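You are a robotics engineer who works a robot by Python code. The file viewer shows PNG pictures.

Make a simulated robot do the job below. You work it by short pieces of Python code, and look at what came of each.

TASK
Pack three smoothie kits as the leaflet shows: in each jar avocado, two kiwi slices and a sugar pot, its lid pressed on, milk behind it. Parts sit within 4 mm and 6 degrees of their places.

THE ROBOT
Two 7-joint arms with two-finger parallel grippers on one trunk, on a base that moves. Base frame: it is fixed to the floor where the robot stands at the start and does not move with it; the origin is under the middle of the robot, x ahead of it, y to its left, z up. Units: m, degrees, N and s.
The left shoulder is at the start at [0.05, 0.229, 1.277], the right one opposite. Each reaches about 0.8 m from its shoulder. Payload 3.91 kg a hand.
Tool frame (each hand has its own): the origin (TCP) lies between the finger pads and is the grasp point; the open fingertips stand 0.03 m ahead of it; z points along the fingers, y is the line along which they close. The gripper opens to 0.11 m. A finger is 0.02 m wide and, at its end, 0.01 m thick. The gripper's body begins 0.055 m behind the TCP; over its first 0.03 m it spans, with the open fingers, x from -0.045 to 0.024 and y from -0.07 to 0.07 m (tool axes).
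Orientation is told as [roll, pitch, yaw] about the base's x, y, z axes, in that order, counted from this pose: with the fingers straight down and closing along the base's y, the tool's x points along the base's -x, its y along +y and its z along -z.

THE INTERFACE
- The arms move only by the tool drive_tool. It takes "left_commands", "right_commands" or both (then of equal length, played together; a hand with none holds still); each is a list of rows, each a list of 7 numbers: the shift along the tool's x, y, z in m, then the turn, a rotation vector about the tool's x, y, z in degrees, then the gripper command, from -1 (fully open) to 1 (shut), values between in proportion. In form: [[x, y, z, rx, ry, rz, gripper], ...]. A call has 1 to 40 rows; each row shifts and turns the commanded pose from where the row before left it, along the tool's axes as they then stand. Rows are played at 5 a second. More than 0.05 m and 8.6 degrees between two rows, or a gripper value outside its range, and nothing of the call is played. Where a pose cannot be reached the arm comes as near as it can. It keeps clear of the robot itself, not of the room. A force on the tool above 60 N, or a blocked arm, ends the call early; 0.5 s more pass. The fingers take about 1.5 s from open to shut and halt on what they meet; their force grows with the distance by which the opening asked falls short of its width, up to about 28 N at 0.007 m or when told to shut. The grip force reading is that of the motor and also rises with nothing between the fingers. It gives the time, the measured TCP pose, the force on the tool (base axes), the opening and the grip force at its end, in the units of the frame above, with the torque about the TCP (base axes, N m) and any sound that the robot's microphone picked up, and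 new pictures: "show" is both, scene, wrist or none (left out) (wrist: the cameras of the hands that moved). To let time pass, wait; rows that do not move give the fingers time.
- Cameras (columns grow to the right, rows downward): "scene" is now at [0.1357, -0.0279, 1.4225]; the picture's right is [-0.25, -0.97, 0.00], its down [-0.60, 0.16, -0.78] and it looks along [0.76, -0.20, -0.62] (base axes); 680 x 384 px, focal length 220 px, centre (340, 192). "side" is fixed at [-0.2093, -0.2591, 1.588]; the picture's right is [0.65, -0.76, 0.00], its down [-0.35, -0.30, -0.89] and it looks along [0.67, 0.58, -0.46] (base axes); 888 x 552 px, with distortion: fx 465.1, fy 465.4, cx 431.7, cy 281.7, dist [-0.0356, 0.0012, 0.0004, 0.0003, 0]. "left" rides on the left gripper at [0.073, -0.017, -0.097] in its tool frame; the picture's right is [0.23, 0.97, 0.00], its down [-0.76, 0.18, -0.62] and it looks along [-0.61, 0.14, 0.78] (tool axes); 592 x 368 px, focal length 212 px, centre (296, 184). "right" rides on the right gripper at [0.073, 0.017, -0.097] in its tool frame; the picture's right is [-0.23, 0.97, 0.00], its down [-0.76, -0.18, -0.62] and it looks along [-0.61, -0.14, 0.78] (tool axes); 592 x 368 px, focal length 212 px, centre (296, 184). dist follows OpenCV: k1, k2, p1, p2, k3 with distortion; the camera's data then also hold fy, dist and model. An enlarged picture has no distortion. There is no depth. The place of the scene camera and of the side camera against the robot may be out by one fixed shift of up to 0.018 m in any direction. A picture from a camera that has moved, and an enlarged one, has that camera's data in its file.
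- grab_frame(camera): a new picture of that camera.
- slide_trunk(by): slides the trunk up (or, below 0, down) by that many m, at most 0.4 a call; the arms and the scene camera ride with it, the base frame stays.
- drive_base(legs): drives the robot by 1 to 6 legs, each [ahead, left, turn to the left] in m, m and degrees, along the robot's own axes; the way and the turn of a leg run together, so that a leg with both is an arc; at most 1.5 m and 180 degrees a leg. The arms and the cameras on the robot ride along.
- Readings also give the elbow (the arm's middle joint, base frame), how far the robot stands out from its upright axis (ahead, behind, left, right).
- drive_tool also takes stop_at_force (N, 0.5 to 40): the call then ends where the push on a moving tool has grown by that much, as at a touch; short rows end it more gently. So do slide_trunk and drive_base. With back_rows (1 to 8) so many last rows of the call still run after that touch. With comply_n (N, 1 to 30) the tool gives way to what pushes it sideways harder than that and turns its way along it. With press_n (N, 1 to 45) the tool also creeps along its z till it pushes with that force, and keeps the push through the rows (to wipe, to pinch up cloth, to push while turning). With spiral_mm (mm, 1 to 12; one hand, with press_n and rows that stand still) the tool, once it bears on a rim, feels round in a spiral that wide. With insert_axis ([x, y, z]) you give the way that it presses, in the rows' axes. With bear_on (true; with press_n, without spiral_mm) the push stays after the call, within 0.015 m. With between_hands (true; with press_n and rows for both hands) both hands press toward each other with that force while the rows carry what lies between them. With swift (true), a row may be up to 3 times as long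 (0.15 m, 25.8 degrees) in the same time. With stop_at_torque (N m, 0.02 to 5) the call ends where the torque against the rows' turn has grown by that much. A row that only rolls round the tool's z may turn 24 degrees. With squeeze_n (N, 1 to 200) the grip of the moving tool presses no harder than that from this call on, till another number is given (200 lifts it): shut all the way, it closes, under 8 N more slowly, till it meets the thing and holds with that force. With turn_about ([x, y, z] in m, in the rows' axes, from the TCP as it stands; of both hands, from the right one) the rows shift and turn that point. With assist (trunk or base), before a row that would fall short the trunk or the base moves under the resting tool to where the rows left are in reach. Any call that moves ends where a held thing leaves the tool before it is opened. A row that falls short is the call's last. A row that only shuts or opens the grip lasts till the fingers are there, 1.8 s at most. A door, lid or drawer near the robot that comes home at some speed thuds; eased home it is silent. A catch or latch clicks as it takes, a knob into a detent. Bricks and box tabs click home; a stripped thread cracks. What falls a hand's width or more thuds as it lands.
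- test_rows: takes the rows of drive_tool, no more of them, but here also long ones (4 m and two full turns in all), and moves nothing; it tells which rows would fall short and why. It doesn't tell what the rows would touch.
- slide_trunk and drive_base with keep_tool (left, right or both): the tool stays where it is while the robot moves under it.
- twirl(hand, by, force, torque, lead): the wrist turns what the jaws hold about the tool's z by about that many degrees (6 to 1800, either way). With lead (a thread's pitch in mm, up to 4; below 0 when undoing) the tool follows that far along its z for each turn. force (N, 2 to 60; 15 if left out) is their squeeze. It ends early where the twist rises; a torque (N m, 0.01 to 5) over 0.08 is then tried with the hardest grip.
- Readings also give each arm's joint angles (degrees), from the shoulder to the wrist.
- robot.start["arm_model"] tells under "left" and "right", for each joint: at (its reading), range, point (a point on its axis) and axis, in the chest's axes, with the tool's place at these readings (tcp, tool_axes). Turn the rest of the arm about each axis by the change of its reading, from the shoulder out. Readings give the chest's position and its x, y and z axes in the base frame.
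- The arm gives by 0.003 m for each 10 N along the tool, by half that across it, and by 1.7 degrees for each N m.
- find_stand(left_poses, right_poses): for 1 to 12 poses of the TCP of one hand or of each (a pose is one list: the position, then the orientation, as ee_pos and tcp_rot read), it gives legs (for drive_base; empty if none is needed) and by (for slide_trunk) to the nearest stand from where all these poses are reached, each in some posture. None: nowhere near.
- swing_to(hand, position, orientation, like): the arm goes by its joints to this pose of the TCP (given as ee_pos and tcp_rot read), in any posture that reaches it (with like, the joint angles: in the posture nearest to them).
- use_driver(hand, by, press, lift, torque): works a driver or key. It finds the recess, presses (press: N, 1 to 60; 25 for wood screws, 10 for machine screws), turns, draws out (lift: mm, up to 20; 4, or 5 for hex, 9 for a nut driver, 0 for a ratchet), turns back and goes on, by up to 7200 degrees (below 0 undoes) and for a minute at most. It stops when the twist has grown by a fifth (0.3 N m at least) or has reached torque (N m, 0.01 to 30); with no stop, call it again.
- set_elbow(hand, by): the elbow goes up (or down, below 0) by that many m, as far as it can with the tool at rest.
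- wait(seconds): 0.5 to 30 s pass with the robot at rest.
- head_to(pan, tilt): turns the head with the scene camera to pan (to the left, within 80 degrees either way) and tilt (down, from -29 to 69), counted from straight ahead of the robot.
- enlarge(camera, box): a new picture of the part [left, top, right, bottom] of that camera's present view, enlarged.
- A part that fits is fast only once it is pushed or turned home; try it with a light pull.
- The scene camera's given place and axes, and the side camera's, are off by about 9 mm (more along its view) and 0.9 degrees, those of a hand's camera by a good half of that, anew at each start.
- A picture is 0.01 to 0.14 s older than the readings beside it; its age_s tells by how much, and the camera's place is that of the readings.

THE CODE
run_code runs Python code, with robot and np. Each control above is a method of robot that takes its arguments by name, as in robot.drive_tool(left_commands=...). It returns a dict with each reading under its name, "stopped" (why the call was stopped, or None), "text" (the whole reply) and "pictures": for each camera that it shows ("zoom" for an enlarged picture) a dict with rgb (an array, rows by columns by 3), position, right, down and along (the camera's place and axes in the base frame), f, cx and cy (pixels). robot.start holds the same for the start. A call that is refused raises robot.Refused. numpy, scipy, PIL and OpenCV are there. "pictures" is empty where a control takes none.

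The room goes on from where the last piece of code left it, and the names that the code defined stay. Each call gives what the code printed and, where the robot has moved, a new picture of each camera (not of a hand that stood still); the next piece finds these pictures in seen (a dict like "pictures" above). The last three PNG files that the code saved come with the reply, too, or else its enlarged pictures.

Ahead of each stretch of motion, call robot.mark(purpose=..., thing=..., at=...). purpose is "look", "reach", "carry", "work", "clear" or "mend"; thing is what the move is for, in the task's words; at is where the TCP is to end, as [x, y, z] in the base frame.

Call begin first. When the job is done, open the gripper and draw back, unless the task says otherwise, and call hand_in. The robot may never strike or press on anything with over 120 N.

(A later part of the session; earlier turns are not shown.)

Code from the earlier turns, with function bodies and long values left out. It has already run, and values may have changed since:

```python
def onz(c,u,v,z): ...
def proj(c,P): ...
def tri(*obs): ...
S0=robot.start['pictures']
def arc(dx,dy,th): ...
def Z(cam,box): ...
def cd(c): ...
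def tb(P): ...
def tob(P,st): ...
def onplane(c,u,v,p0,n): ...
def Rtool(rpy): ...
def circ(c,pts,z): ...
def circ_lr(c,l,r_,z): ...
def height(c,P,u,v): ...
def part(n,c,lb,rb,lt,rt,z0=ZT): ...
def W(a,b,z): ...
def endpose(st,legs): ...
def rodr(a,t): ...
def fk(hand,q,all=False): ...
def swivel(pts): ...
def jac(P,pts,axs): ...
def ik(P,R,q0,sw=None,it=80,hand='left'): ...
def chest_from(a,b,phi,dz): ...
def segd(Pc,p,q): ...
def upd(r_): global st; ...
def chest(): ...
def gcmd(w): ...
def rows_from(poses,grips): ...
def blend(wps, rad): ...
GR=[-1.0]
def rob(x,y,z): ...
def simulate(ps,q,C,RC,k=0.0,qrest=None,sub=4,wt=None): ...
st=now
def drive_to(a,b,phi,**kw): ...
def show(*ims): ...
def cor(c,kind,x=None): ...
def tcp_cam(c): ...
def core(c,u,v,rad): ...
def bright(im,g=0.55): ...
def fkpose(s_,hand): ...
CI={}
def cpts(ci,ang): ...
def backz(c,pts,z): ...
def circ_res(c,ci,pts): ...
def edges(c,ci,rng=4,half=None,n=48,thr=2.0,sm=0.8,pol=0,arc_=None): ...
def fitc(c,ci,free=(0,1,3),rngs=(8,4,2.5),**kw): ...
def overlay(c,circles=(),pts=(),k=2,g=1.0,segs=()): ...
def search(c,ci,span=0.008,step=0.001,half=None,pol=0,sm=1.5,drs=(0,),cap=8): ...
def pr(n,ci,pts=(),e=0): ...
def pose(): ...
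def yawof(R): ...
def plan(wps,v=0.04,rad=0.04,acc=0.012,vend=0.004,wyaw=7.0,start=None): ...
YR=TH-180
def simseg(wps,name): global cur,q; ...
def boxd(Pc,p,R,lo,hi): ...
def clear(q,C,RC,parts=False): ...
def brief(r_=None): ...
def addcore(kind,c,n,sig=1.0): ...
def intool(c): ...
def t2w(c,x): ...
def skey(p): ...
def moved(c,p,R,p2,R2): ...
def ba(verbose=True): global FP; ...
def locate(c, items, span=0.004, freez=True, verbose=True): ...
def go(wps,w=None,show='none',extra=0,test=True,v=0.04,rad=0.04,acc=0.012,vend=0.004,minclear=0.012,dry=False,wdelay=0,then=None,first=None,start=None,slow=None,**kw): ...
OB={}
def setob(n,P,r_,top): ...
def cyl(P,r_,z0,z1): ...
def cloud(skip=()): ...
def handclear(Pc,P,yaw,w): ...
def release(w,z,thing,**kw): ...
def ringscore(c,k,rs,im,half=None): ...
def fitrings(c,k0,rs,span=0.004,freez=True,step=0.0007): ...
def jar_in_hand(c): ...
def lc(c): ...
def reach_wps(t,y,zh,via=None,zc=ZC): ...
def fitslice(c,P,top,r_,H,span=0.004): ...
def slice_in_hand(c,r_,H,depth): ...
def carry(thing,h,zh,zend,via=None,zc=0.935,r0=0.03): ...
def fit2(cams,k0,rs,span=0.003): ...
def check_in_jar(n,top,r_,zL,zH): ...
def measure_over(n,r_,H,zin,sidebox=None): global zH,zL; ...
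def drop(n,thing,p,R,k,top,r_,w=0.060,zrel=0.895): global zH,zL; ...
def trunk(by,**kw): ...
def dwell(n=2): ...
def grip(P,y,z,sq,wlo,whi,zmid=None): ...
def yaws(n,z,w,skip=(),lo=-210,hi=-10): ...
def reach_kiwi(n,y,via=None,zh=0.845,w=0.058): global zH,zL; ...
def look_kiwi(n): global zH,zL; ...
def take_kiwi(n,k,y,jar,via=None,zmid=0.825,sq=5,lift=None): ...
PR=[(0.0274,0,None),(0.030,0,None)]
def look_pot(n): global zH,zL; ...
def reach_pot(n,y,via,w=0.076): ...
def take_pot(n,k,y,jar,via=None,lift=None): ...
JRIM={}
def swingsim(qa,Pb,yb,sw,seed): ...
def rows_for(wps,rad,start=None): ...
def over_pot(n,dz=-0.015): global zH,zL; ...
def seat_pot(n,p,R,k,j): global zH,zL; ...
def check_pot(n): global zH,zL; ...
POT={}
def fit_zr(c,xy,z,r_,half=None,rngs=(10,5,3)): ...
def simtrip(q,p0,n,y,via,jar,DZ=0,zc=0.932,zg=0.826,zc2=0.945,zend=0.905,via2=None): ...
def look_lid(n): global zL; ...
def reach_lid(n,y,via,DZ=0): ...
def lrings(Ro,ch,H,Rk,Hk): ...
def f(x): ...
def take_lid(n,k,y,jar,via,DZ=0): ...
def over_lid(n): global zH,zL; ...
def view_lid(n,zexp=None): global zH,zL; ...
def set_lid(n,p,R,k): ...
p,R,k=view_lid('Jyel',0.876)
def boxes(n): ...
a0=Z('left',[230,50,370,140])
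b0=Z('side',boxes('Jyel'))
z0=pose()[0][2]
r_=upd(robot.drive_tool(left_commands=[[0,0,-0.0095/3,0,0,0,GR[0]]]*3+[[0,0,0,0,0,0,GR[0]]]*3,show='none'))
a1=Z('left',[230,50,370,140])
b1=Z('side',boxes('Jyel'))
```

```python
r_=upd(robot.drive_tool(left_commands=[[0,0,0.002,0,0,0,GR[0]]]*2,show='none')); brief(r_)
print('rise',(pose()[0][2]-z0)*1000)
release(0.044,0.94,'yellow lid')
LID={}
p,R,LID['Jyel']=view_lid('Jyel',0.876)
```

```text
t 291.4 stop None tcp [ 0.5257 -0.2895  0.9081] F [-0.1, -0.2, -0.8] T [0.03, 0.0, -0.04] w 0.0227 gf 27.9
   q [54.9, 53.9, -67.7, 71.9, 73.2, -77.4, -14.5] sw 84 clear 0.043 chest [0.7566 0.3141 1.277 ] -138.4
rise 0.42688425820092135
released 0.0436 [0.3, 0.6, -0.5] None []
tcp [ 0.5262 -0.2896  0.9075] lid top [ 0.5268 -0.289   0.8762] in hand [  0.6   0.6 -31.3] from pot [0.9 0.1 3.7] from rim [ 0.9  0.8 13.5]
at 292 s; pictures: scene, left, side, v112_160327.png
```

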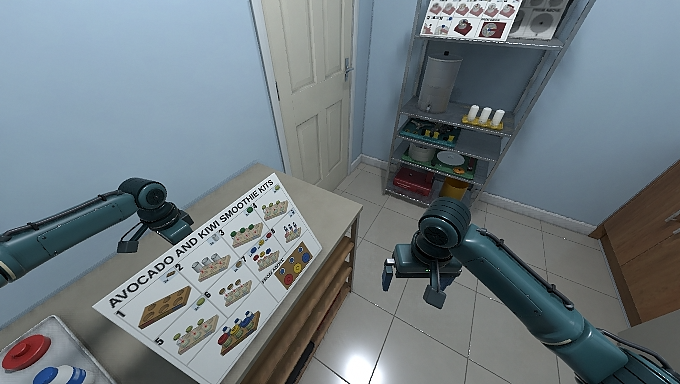

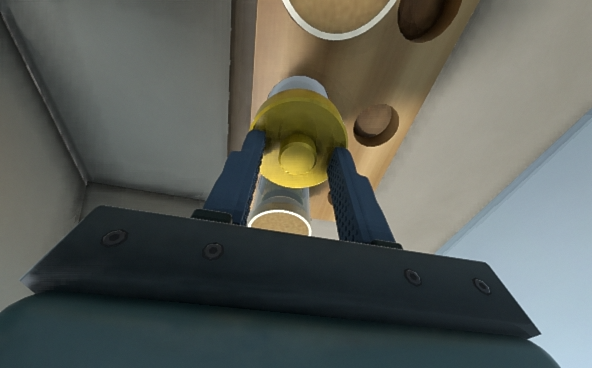

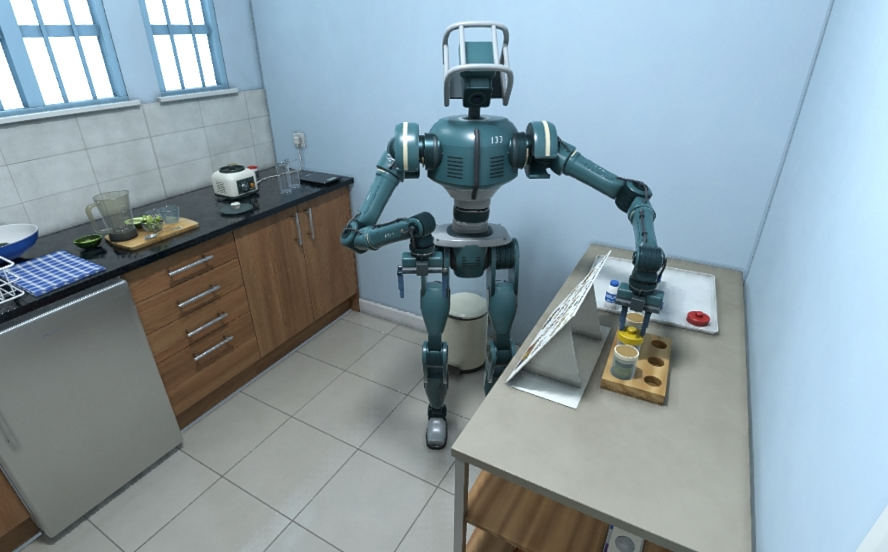

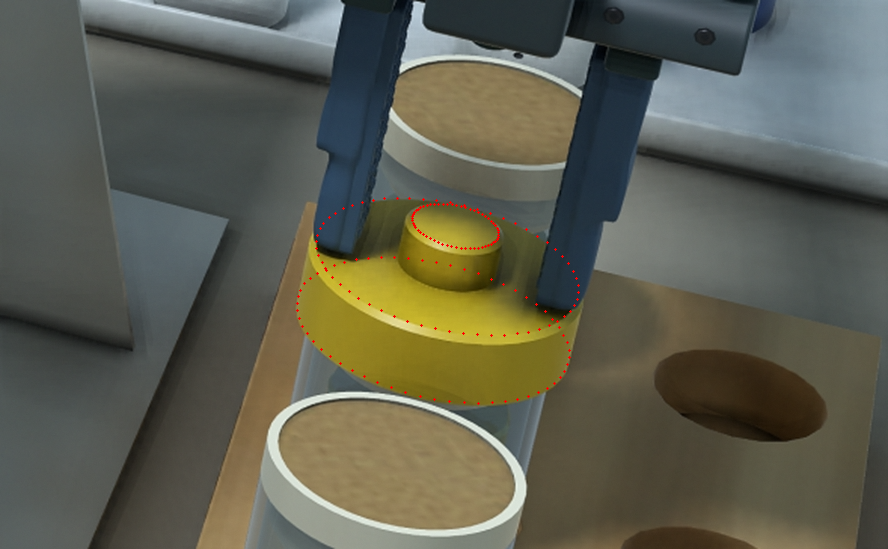

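```python
u,v=proj(cor(S0['side'],'side'),[*CI['Jblu'][:2],0.865]); zH=Z('side',[int(u-37),int(v-28),int(u+37),int(v+24)])
POT['Jblu']=fitrings(cor(zH,'side'),[*JRIM['Jblu'][:2],0.8725],PR,span=0.002,freez=False); print(tb(POT['Jblu']),tb(JRIM['Jblu']))
LT=0.795
y=YR
k=reach_lid('lB',y,[])
```

```text
[ 0.435  -0.2918  0.8725] [ 0.4349 -0.2919  0.8626]
sim end [ 34.  98. -92.  86. 108. -34. -52.] sw 143 min clear 0.041 row 0 part 5
t 295.7 stop None tcp [ 0.903  -0.3138  0.8577] F [0.3, -0.8, 0.2] T [0.0, 0.03, 0.03] w 0.0436 gf 0.1
   q [35.3, 97.6, -93.8, 86.2, 107.6, -33.3, -51.2] sw 143 clear 0.183 chest [0.7549 0.3142 1.2797] -138.4
   rows 16 cam tcp [ 0.9037 -0.315   0.8574] err(mm) [ 0.7  1.4 -0.6] rpy [  -0.13   -0.03 -168.48]
lid [ 0.901  -0.3165  0.795 ] shift [-2.  -0.1  0. ] free z [ 0.9011 -0.3165  0.7952]
at 296 s; pictures: scene, left, side, v113_521748.png
```

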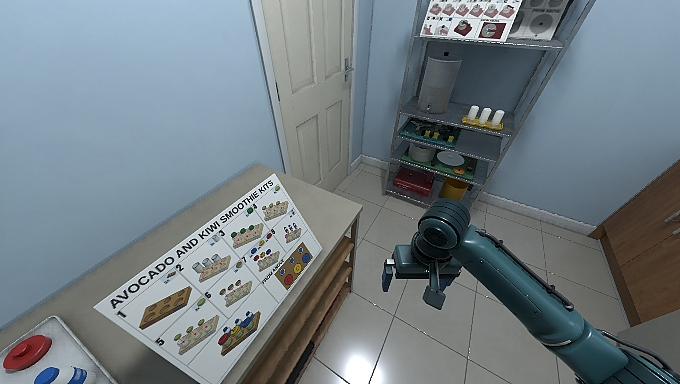

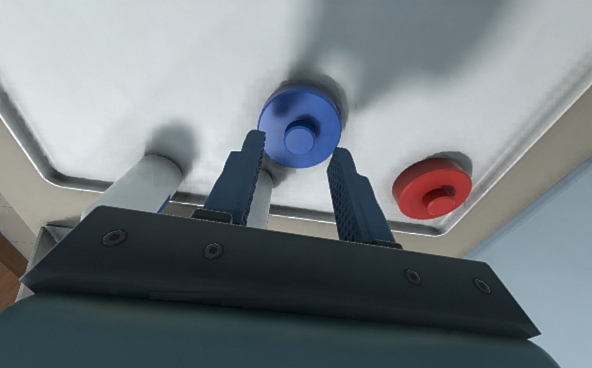

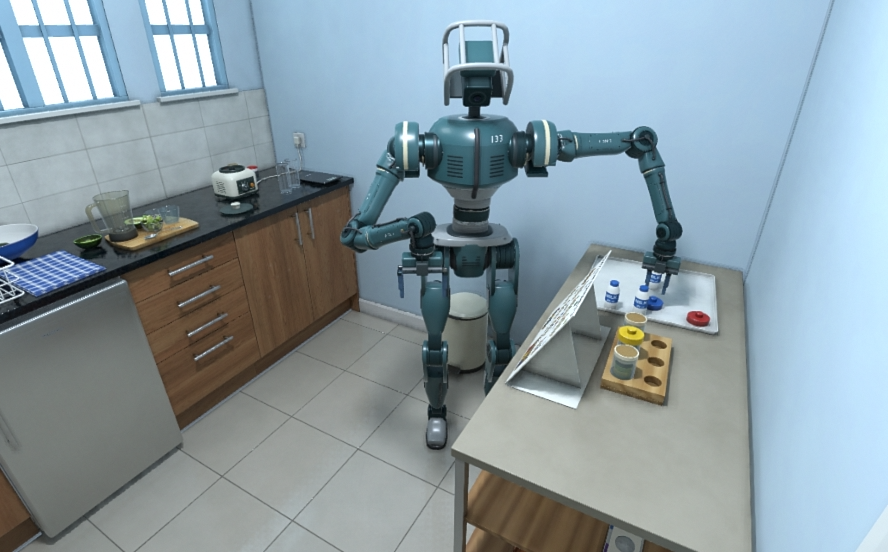

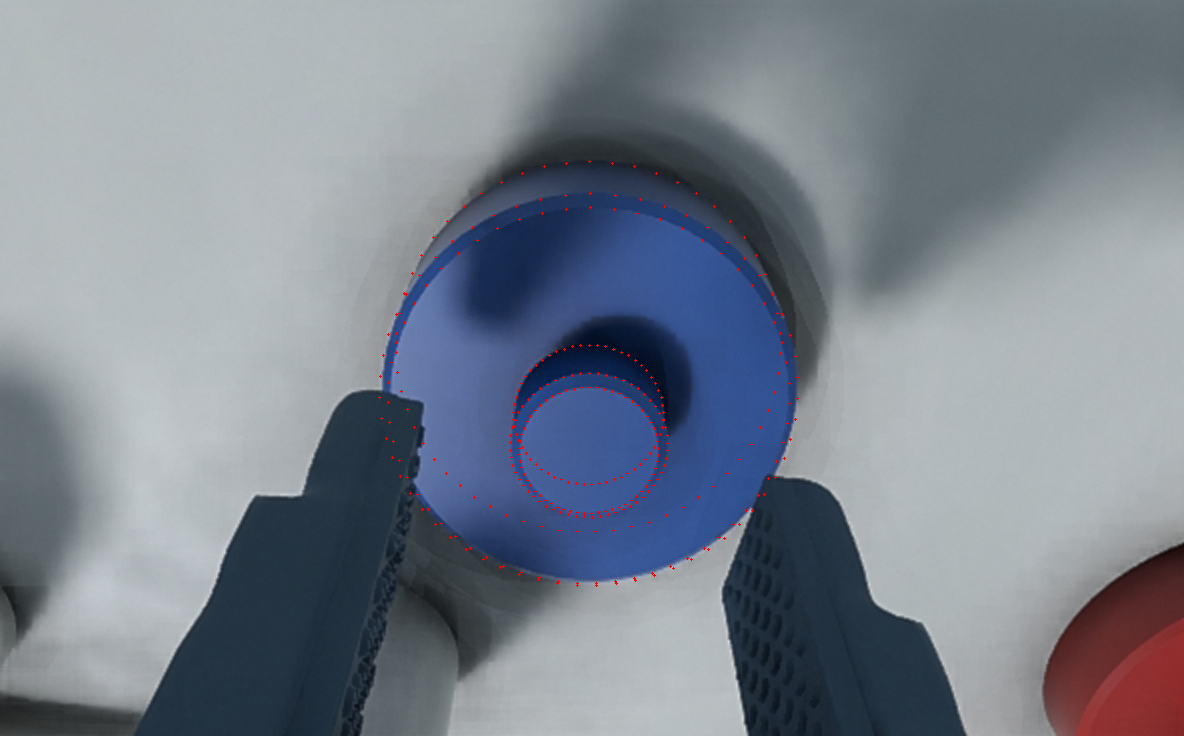

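```python
take_lid('lB',k,y,'Jblu',[])
p,R,k=over_lid('Jblu')
```

```text
sim end [ 34.  92. -96.  81. 110. -30. -53.] sw 146 min clear 0.184 row 1 part 3
t 297.5 stop None tcp [ 0.8998 -0.3165  0.8264] F [-0.9, -0.4, -0.4] T [-0.01, 0.03, 0.02] w 0.0227 gf 27.6
   q [33.9, 92.3, -95.4, 81.0, 109.6, -30.6, -53.0] sw 146 clear 0.183 chest [0.7549 0.3143 1.2797] -138.4
   rows 6 cam tcp [ 0.9004 -0.3166  0.8253] err(mm) [-0.7 -0.1 -0.2] rpy [  -0.1     0.01 -168.87]
held 0.0227 28.3
sim end [ 63.  36. -65.  50.  69. -82. -20.] sw 74 min clear 0.042 row 18 part 5
t 302.1 stop None tcp [ 0.4345 -0.2928  0.9332] F [0.4, -0.3, -1.1] T [0.01, 0.0, 0.01] w 0.0227 gf 27.9
   q [63.3, 36.3, -64.5, 50.0, 68.0, -83.1, -20.0] sw 73 clear 0.042 chest [0.7563 0.3143 1.2754] -138.4
   rows 19 cam tcp [ 0.4343 -0.2922  0.9323] err(mm) [-0.7 -0.4  0.3] rpy [   0.02    0.06 -168.95]
   seen [-1.1  0.5  0. ] 48 0.14
   tcp [ 0.4354 -0.2928  0.9323] shift [ 1.1 -0.6  0. ]
lid top [ 0.4353 -0.2926  0.9003] in hand [ -0.1   0.2 -32. ] from pot [ 0.3 -0.8 27.8] from rim [ 0.4 -0.7 37.7]
at 302 s; pictures: scene, left, side, v116_151154.png, v116_792506.png
```

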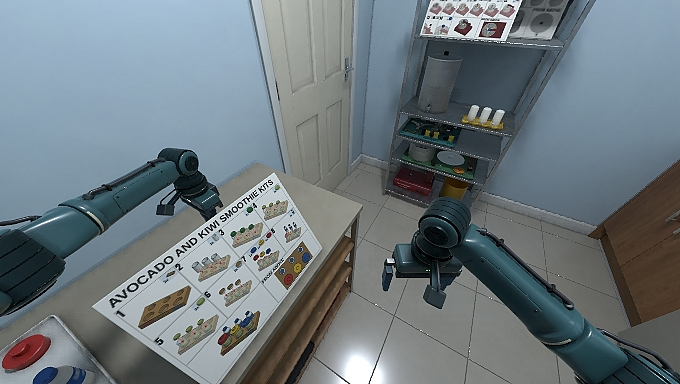

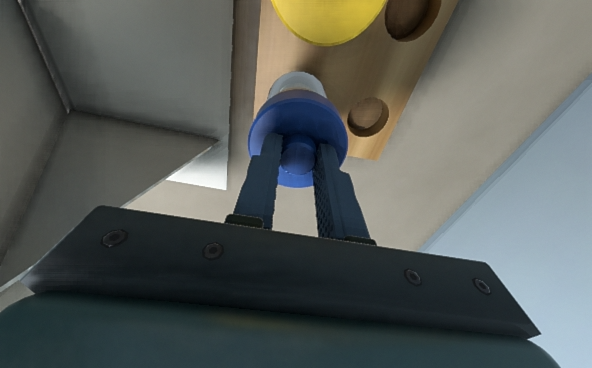

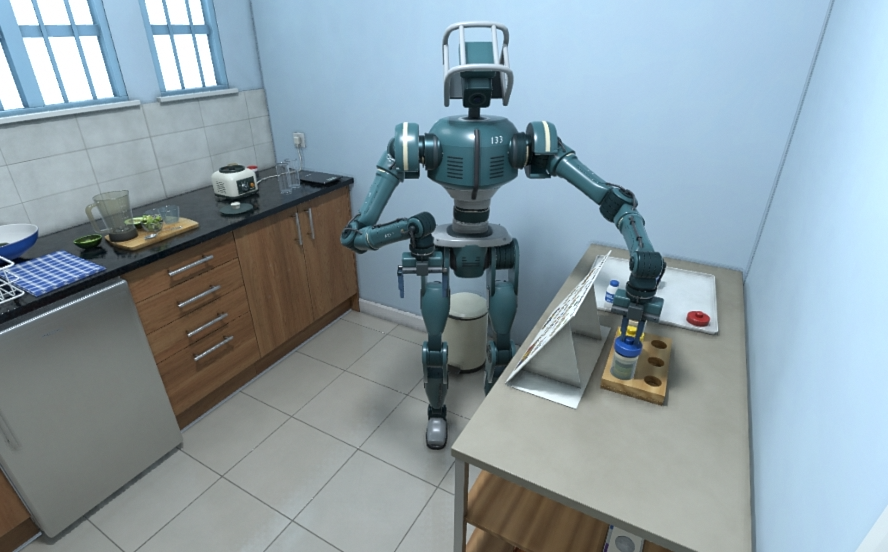

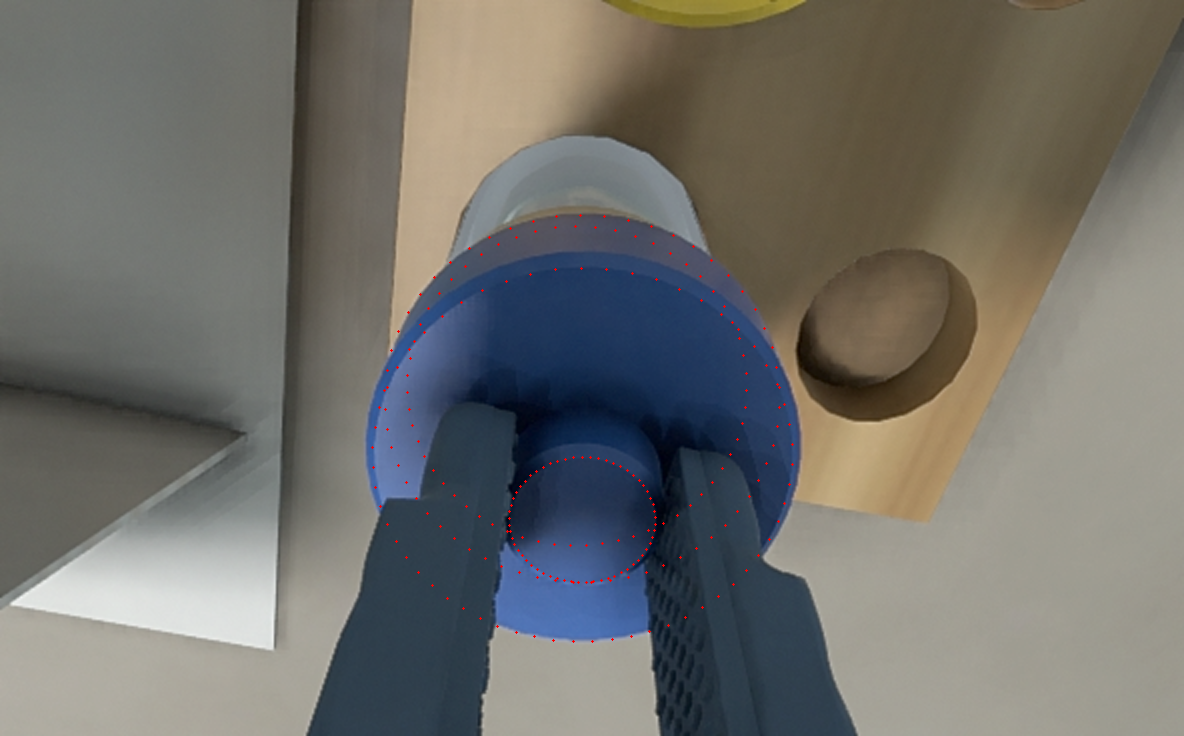

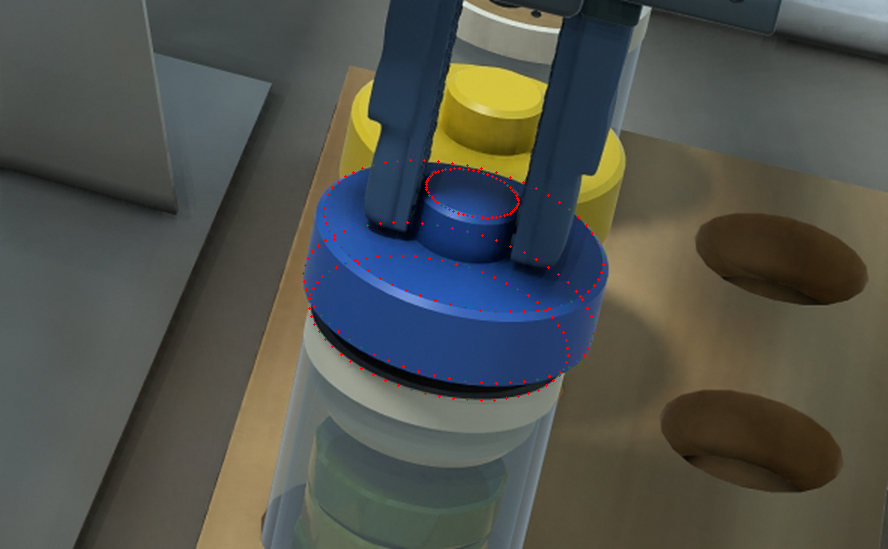

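```python
p,R,k=set_lid('Jblu',p,R,k)
```

```text
sim end [ 62.  34. -65.  45.  68. -79. -22.] sw 73 min clear 0.042 row 0 part 5
t 304.8 stop stopped in row 10 (left hand): the force on the tool changed by as much as was asked; the commanded pose now lies on the row's line, as far along as the tool got tcp [ 0.4346 -0.2896  0.9085] F [0.5, -0.5, 0.4] T [0.07, 0.02, 0.0] w 0.0227 gf 27.5
   q [61.6, 34.4, -64.3, 46.5, 67.3, -80.3, -21.0] sw 73 clear 0.044 chest [0.7565 0.3144 1.2753] -138.4
   >> heard: snap
   >> stopped in row 10 (left hand): the force on the tool changed by as much as was asked; the commanded pose now lies on the row's line, as far along as the tool got
   rows 10 cam tcp [ 0.435  -0.2917  0.9094] err(mm) [0.  0.3 5.9] rpy [   0.06    0.21 -168.41]
tcp [ 0.4348 -0.2917  0.9086] lid top [ 0.4348 -0.2917  0.8764] in hand [  0.    0.  -32.2] from pot [-0.2  0.1  3.9] from rim [-0.1  0.2 13.8]
at 305 s; pictures: scene, left, side, v117_678786.png
```

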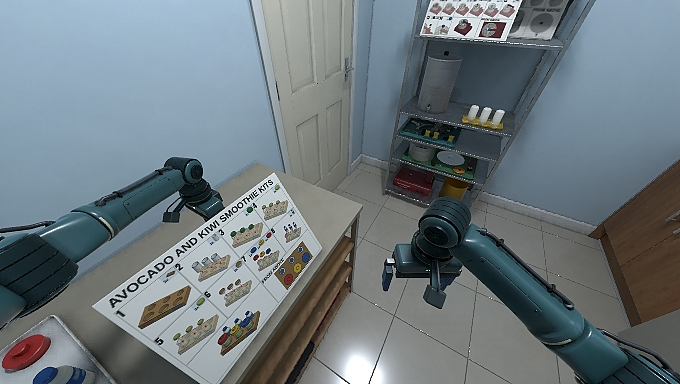

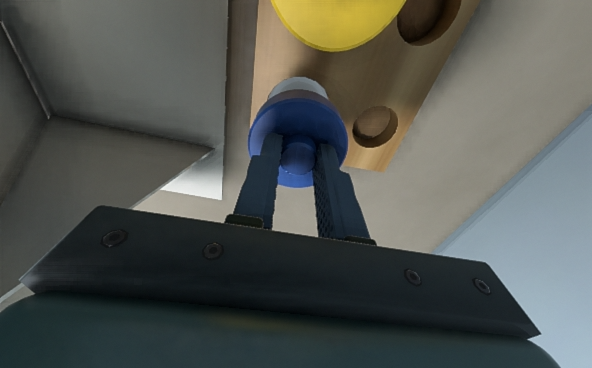

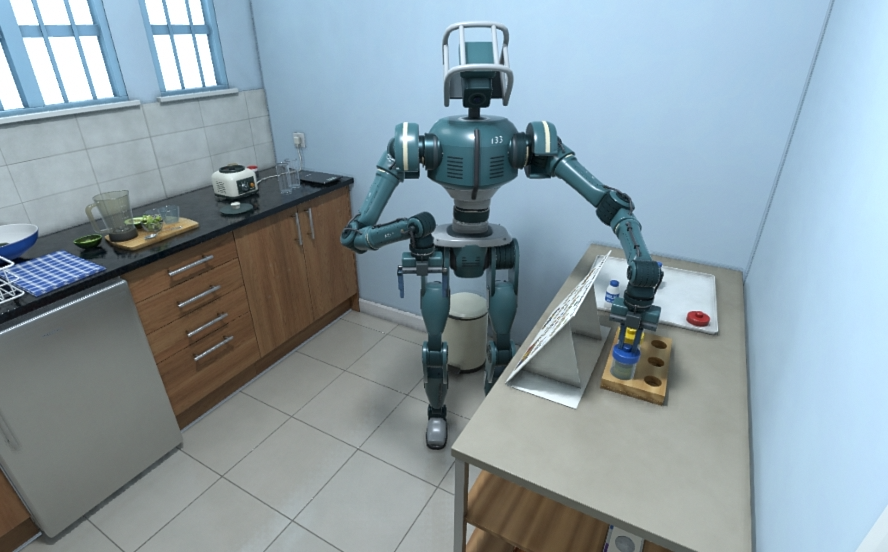

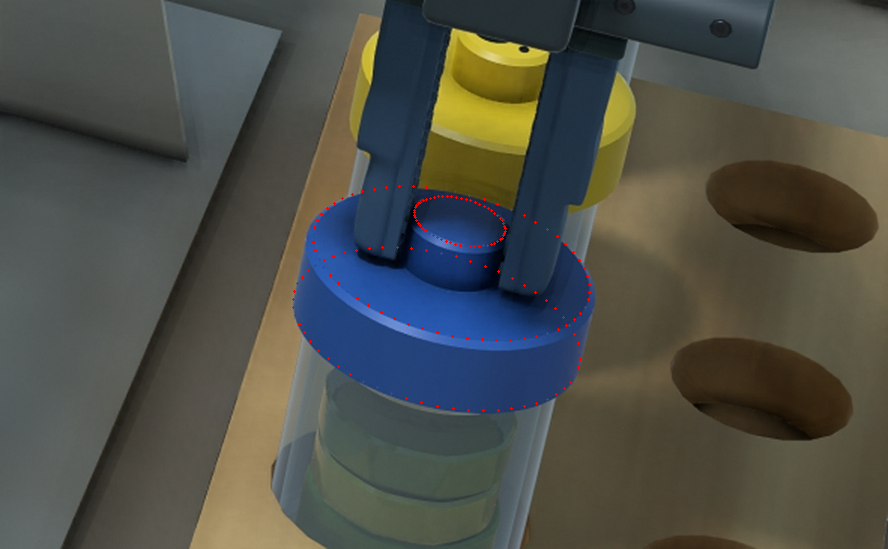

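```python
def press_pull(n,nm,N=16,comp=0.00055):
    global z0
    p,R=pose(); robot.mark(purpose='work',thing=nm,at=[float(p[0]),float(p[1]),0.907])
    r_=upd(robot.drive_tool(left_commands=[[0,0,0,0,0,0,GR[0]]]*4,press_n=N,show='none')); brief(r_)
    b0=Z('side',boxes(n)); z0=pose()[0][2]; print('sank',(p[2]-z0)*1000)
    up=r_['left_wrist_force'][2]*comp+0.004
    r_=upd(robot.drive_tool(left_commands=[[0,0,-up/4,0,0,0,GR[0]]]*4+[[0,0,0,0,0,0,GR[0]]]*2,show='none')); brief(r_)
    print('rise',(pose()[0][2]-z0)*1000); b1=Z('side',boxes(n))
    show(np.hstack([bright(b0['rgb'],0.7)[100:549,230:680],bright(b1['rgb'],0.7)[100:549,230:680]]).repeat(2,0).repeat(2,1))
press_pull('Jblu','blue lid')
```

```text
t 305.8 stop None tcp [ 0.4343 -0.2895  0.9083] F [2.1, 1.0, 16.7] T [0.04, -0.09, 0.02] w 0.0227 gf 27.8
   q [61.6, 34.0, -64.2, 45.6, 67.1, -80.0, -21.4] sw 73 clear 0.045 chest [0.7563 0.315  1.2765] -138.4
sank 1.441594948182856
t 307.0 stop None tcp [ 0.4358 -0.2906  0.9119] F [-0.3, -0.1, -2.6] T [-0.03, 0.02, -0.01] w 0.0227 gf 27.7
   q [61.6, 34.8, -63.9, 47.5, 67.0, -80.9, -20.6] sw 72 clear 0.042 chest [0.7551 0.3142 1.2762] -138.4
rise 3.731715678912395
at 307 s; pictures: scene, left, side, v119_889453.png
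```

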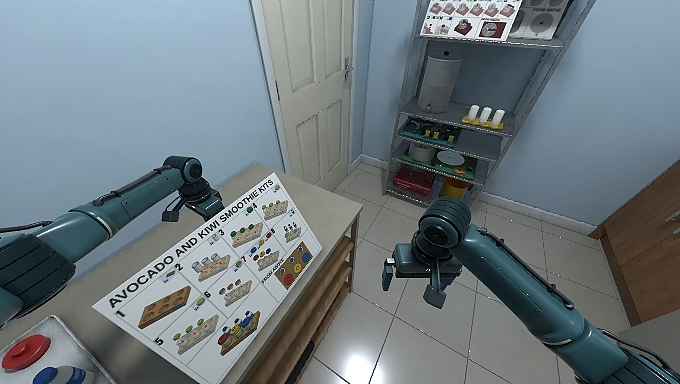

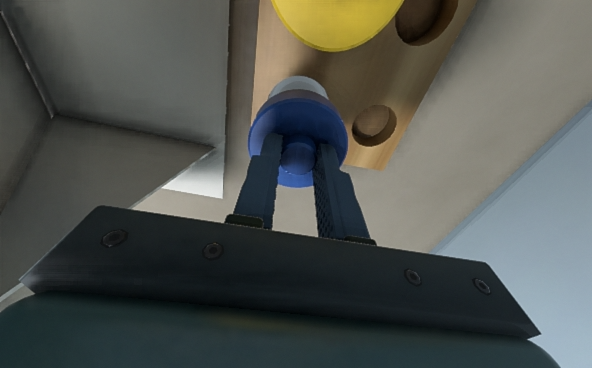

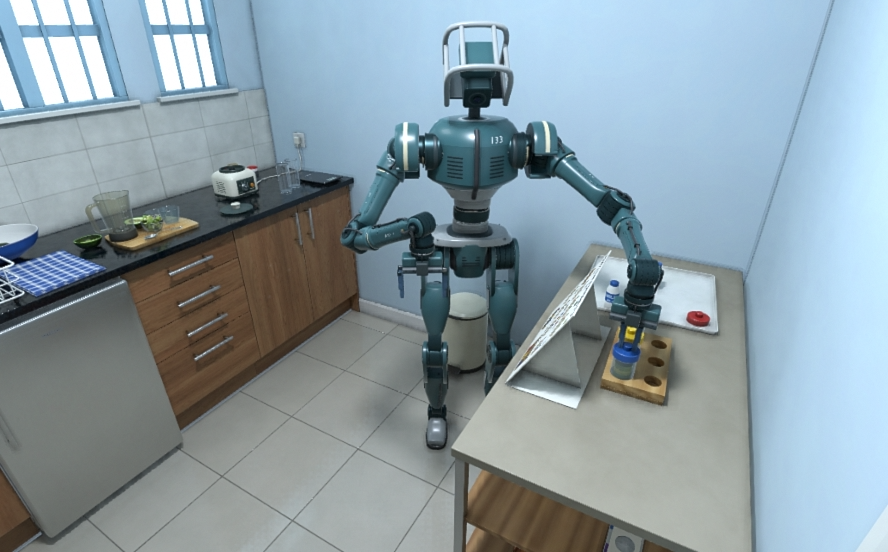

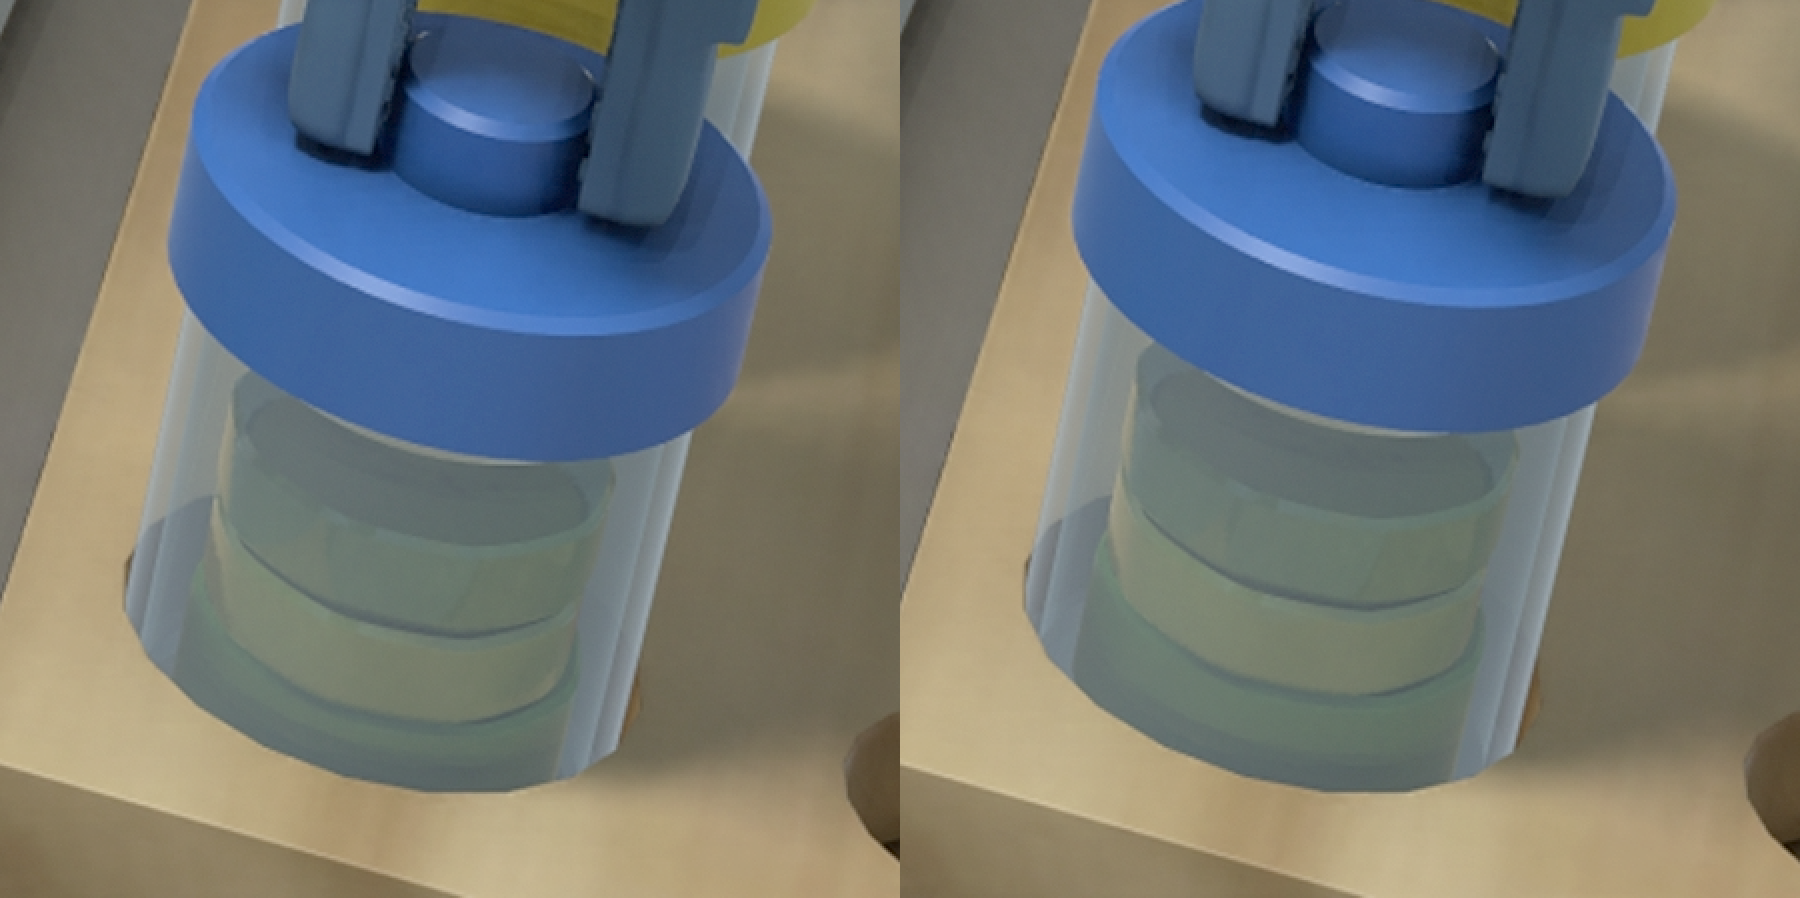

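```python
def put_back(n,nm):
    d=pose()[0][2]-z0+0.001
    r_=upd(robot.drive_tool(left_commands=[[0,0,d/2,0,0,0,GR[0]]]*2,show='none')); brief(r_); print('rise',(pose()[0][2]-z0)*1000)
    release(0.044,0.94,nm)
    p,R,LID[n]=view_lid(n,0.876)
put_back('Jblu','blue lid')
assert abs(LID['Jblu'][2]-0.8762)<0.0012
OB['lR'][0]=W(0.8645,-0.461,0)[:2]
y=-160; DZ=0.05
k=reach_lid('lR',y,[(0.70,-0.34,0.945,-165)],DZ=DZ)
```

```text
t 307.8 stop None tcp [ 0.4353 -0.2906  0.9089] F [-0.6, -0.6, -0.2] T [-0.01, 0.04, -0.01] w 0.0227 gf 28.1
   q [61.4, 34.4, -63.9, 46.7, 66.9, -80.4, -20.9] sw 72 clear 0.044 chest [0.7553 0.3145 1.2763] -138.4
rise 0.46831853056461537
released 0.0433 [-0.4, -0.3, 0.1] None []
tcp [ 0.4348 -0.2914  0.9085] lid top [ 0.4352 -0.2913  0.8763] in hand [  0.4   0.1 -32.2] from pot [0.2 0.5 3.8] from rim [ 0.3  0.6 13.7]
sim end [ 34.  79. -61.  43. 103. -65. -63.] sw 112 min clear 0.043 row 0 part 5
t 312.4 stop None tcp [ 0.8656 -0.4585  0.9076] F [0.0, 0.9, 0.0] T [-0.02, 0.0, 0.04] w 0.0433 gf 0.0
   q [29.9, 79.3, -56.3, 44.5, 102.5, -65.1, -62.1] sw 111 clear 0.235 chest [0.7553 0.3145 1.2763] -138.4
   rows 17 cam tcp [ 0.8662 -0.4613  0.9054] err(mm) [ 1.7 -0.3 -2.6] rpy [   0.13   -0.27 -159.92]
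t 313.6 stop None tcp [ 0.8661 -0.4604  0.8585] F [-0.1, 0.2, 0.9] T [0.05, 0.02, 0.03] w 0.0433 gf 0.0
   q [33.8, 79.6, -62.0, 44.4, 104.4, -64.4, -62.3] sw 113 clear 0.211 chest [0.7557 0.3151 1.2268] -138.4
   cam tcp [ 0.867  -0.4617  0.8579] rpy [   0.17   -0.18 -159.94]
lid [ 0.8664 -0.4627  0.795 ] shift [ 1.9 -1.7  0. ] free z [ 0.8666 -0.4626  0.796 ]
at 314 s; pictures: scene, right, left, side, v121_715703.png, v123_853031.png
```

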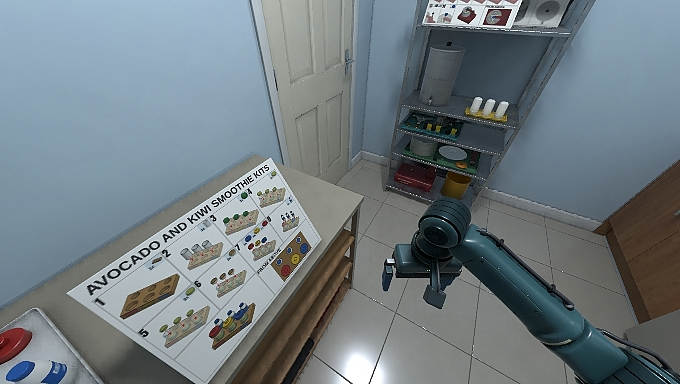

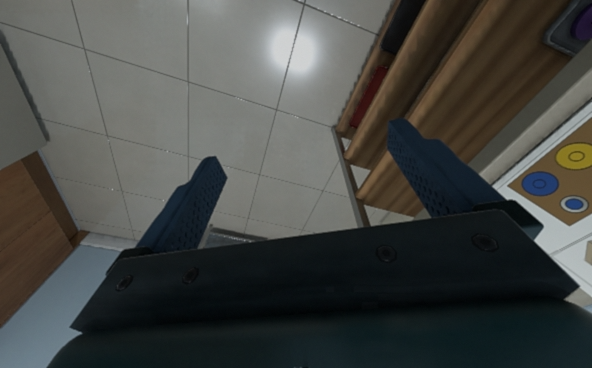

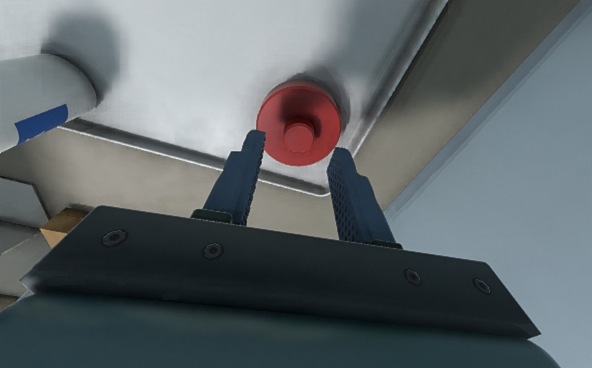

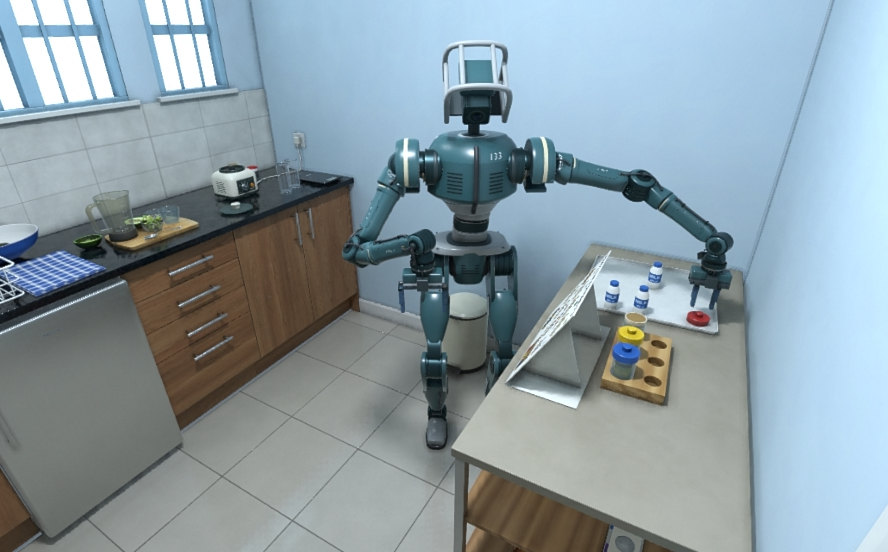

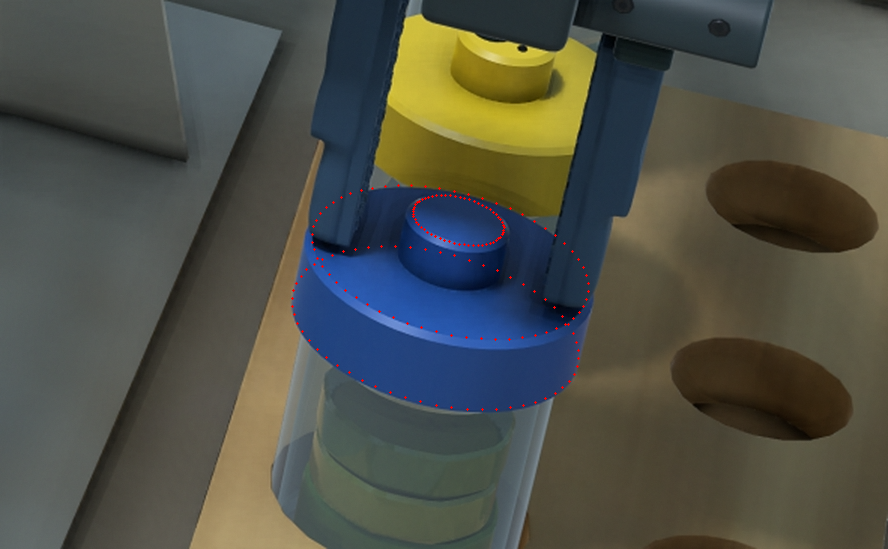

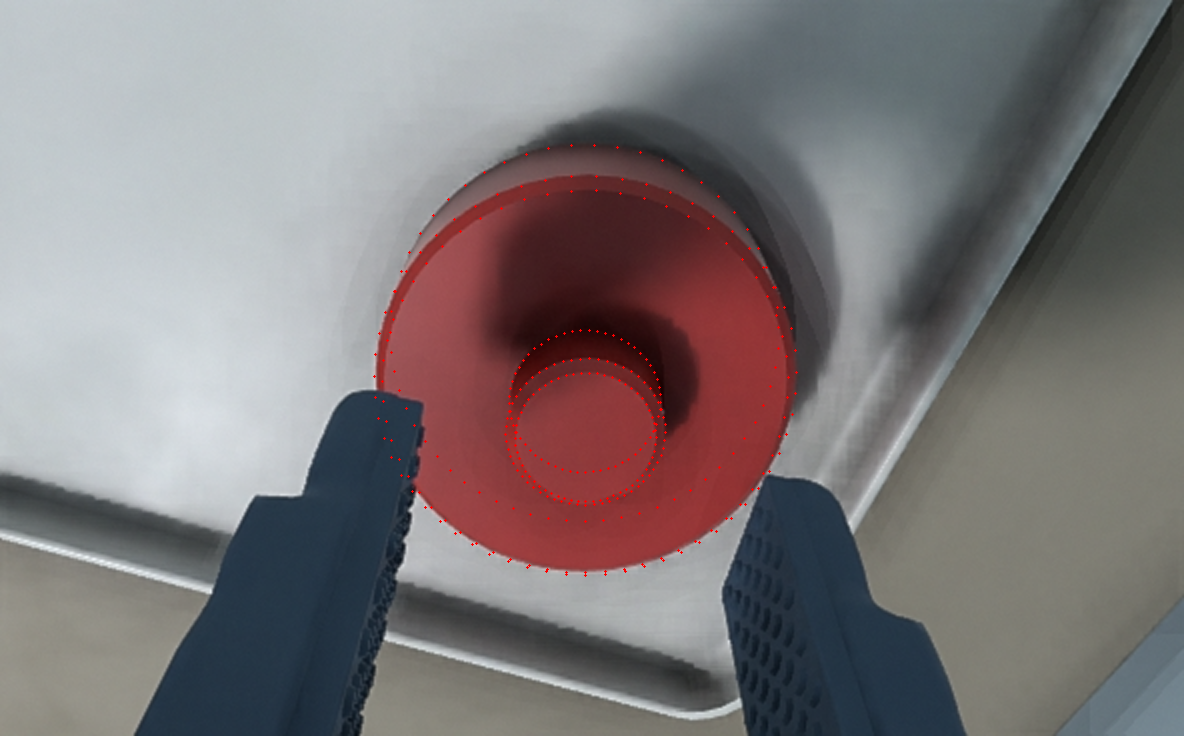

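```python
grip(k,y,k[2]+0.0298,200,0.020,0.026,zmid=0.842); del OB['lR']; h=POT['Jred']
robot.mark(purpose='carry',thing='red lid',at=[float(h[0]),float(h[1]),0.907])
trunk(DZ); assert st['stopped'] is None
go([[*W(0.78,-0.41,0.955),-164],[*h[:2],0.955,YR],[*h[:2],0.932,YR]],rad=[0.07,0.02]); assert st['stopped'] is None
p,R,k=over_lid('Jred')
```

```text
sim end [ 35.  73. -62.  34. 104. -64. -67.] sw 111 min clear 0.178 row 4 part 1
t 315.3 stop None tcp [ 0.8651 -0.4602  0.8248] F [-0.1, -0.8, 0.0] T [0.0, -0.01, -0.03] w 0.0225 gf 28.2
   q [33.4, 73.8, -61.6, 36.7, 103.7, -63.4, -65.6] sw 112 clear 0.183 chest [0.7557 0.315  1.2268] -138.4
   rows 6 cam tcp [ 0.8654 -0.4613  0.8251] err(mm) [-1.2  1.3 -0.7] rpy [   0.02    0.24 -159.92]
held 0.0225 28.5
t 317.0 stop None tcp [ 0.864  -0.4601  0.8734] F [-0.4, 0.9, 0.1] T [0.02, 0.01, 0.03] w 0.0225 gf 28.1
   q [33.3, 73.8, -61.4, 36.8, 103.6, -63.3, -65.4] sw 112 clear 0.207 chest [0.754  0.3142 1.2764] -138.4
   cam tcp [ 0.865  -0.4604  0.8739] rpy [  -0.03    0.29 -159.97]
sim end [ 43.  72. -60.  90.  76. -76. -13.] sw 91 min clear 0.038 row 12 part 5
t 320.0 stop None tcp [ 0.6193 -0.2864  0.9335] F [-0.4, -0.3, -0.8] T [0.03, 0.01, 0.01] w 0.0225 gf 28.1
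   q [43.4, 71.7, -59.5, 90.5, 76.5, -75.7, -13.3] sw 91 clear 0.037 chest [0.754  0.3142 1.2769] -138.4
   rows 13 cam tcp [ 0.6195 -0.2876  0.9323] err(mm) [0.1 0.4 0.3] rpy [  -0.18   -0.19 -168.73]
   seen [-0.7  0.2  0. ] 48 0.1
   tcp [ 0.6202 -0.2878  0.9324] shift [ 0.7 -0.2  0.1]
lid top [ 0.6204 -0.2873  0.9026] in hand [  0.2   0.5 -29.8] from pot [ 1.   0.7 29.9] from rim [ 1.   0.7 39.8]
at 320 s; pictures: scene, right, left, side, v127_817419.png, v127_404539.png
```

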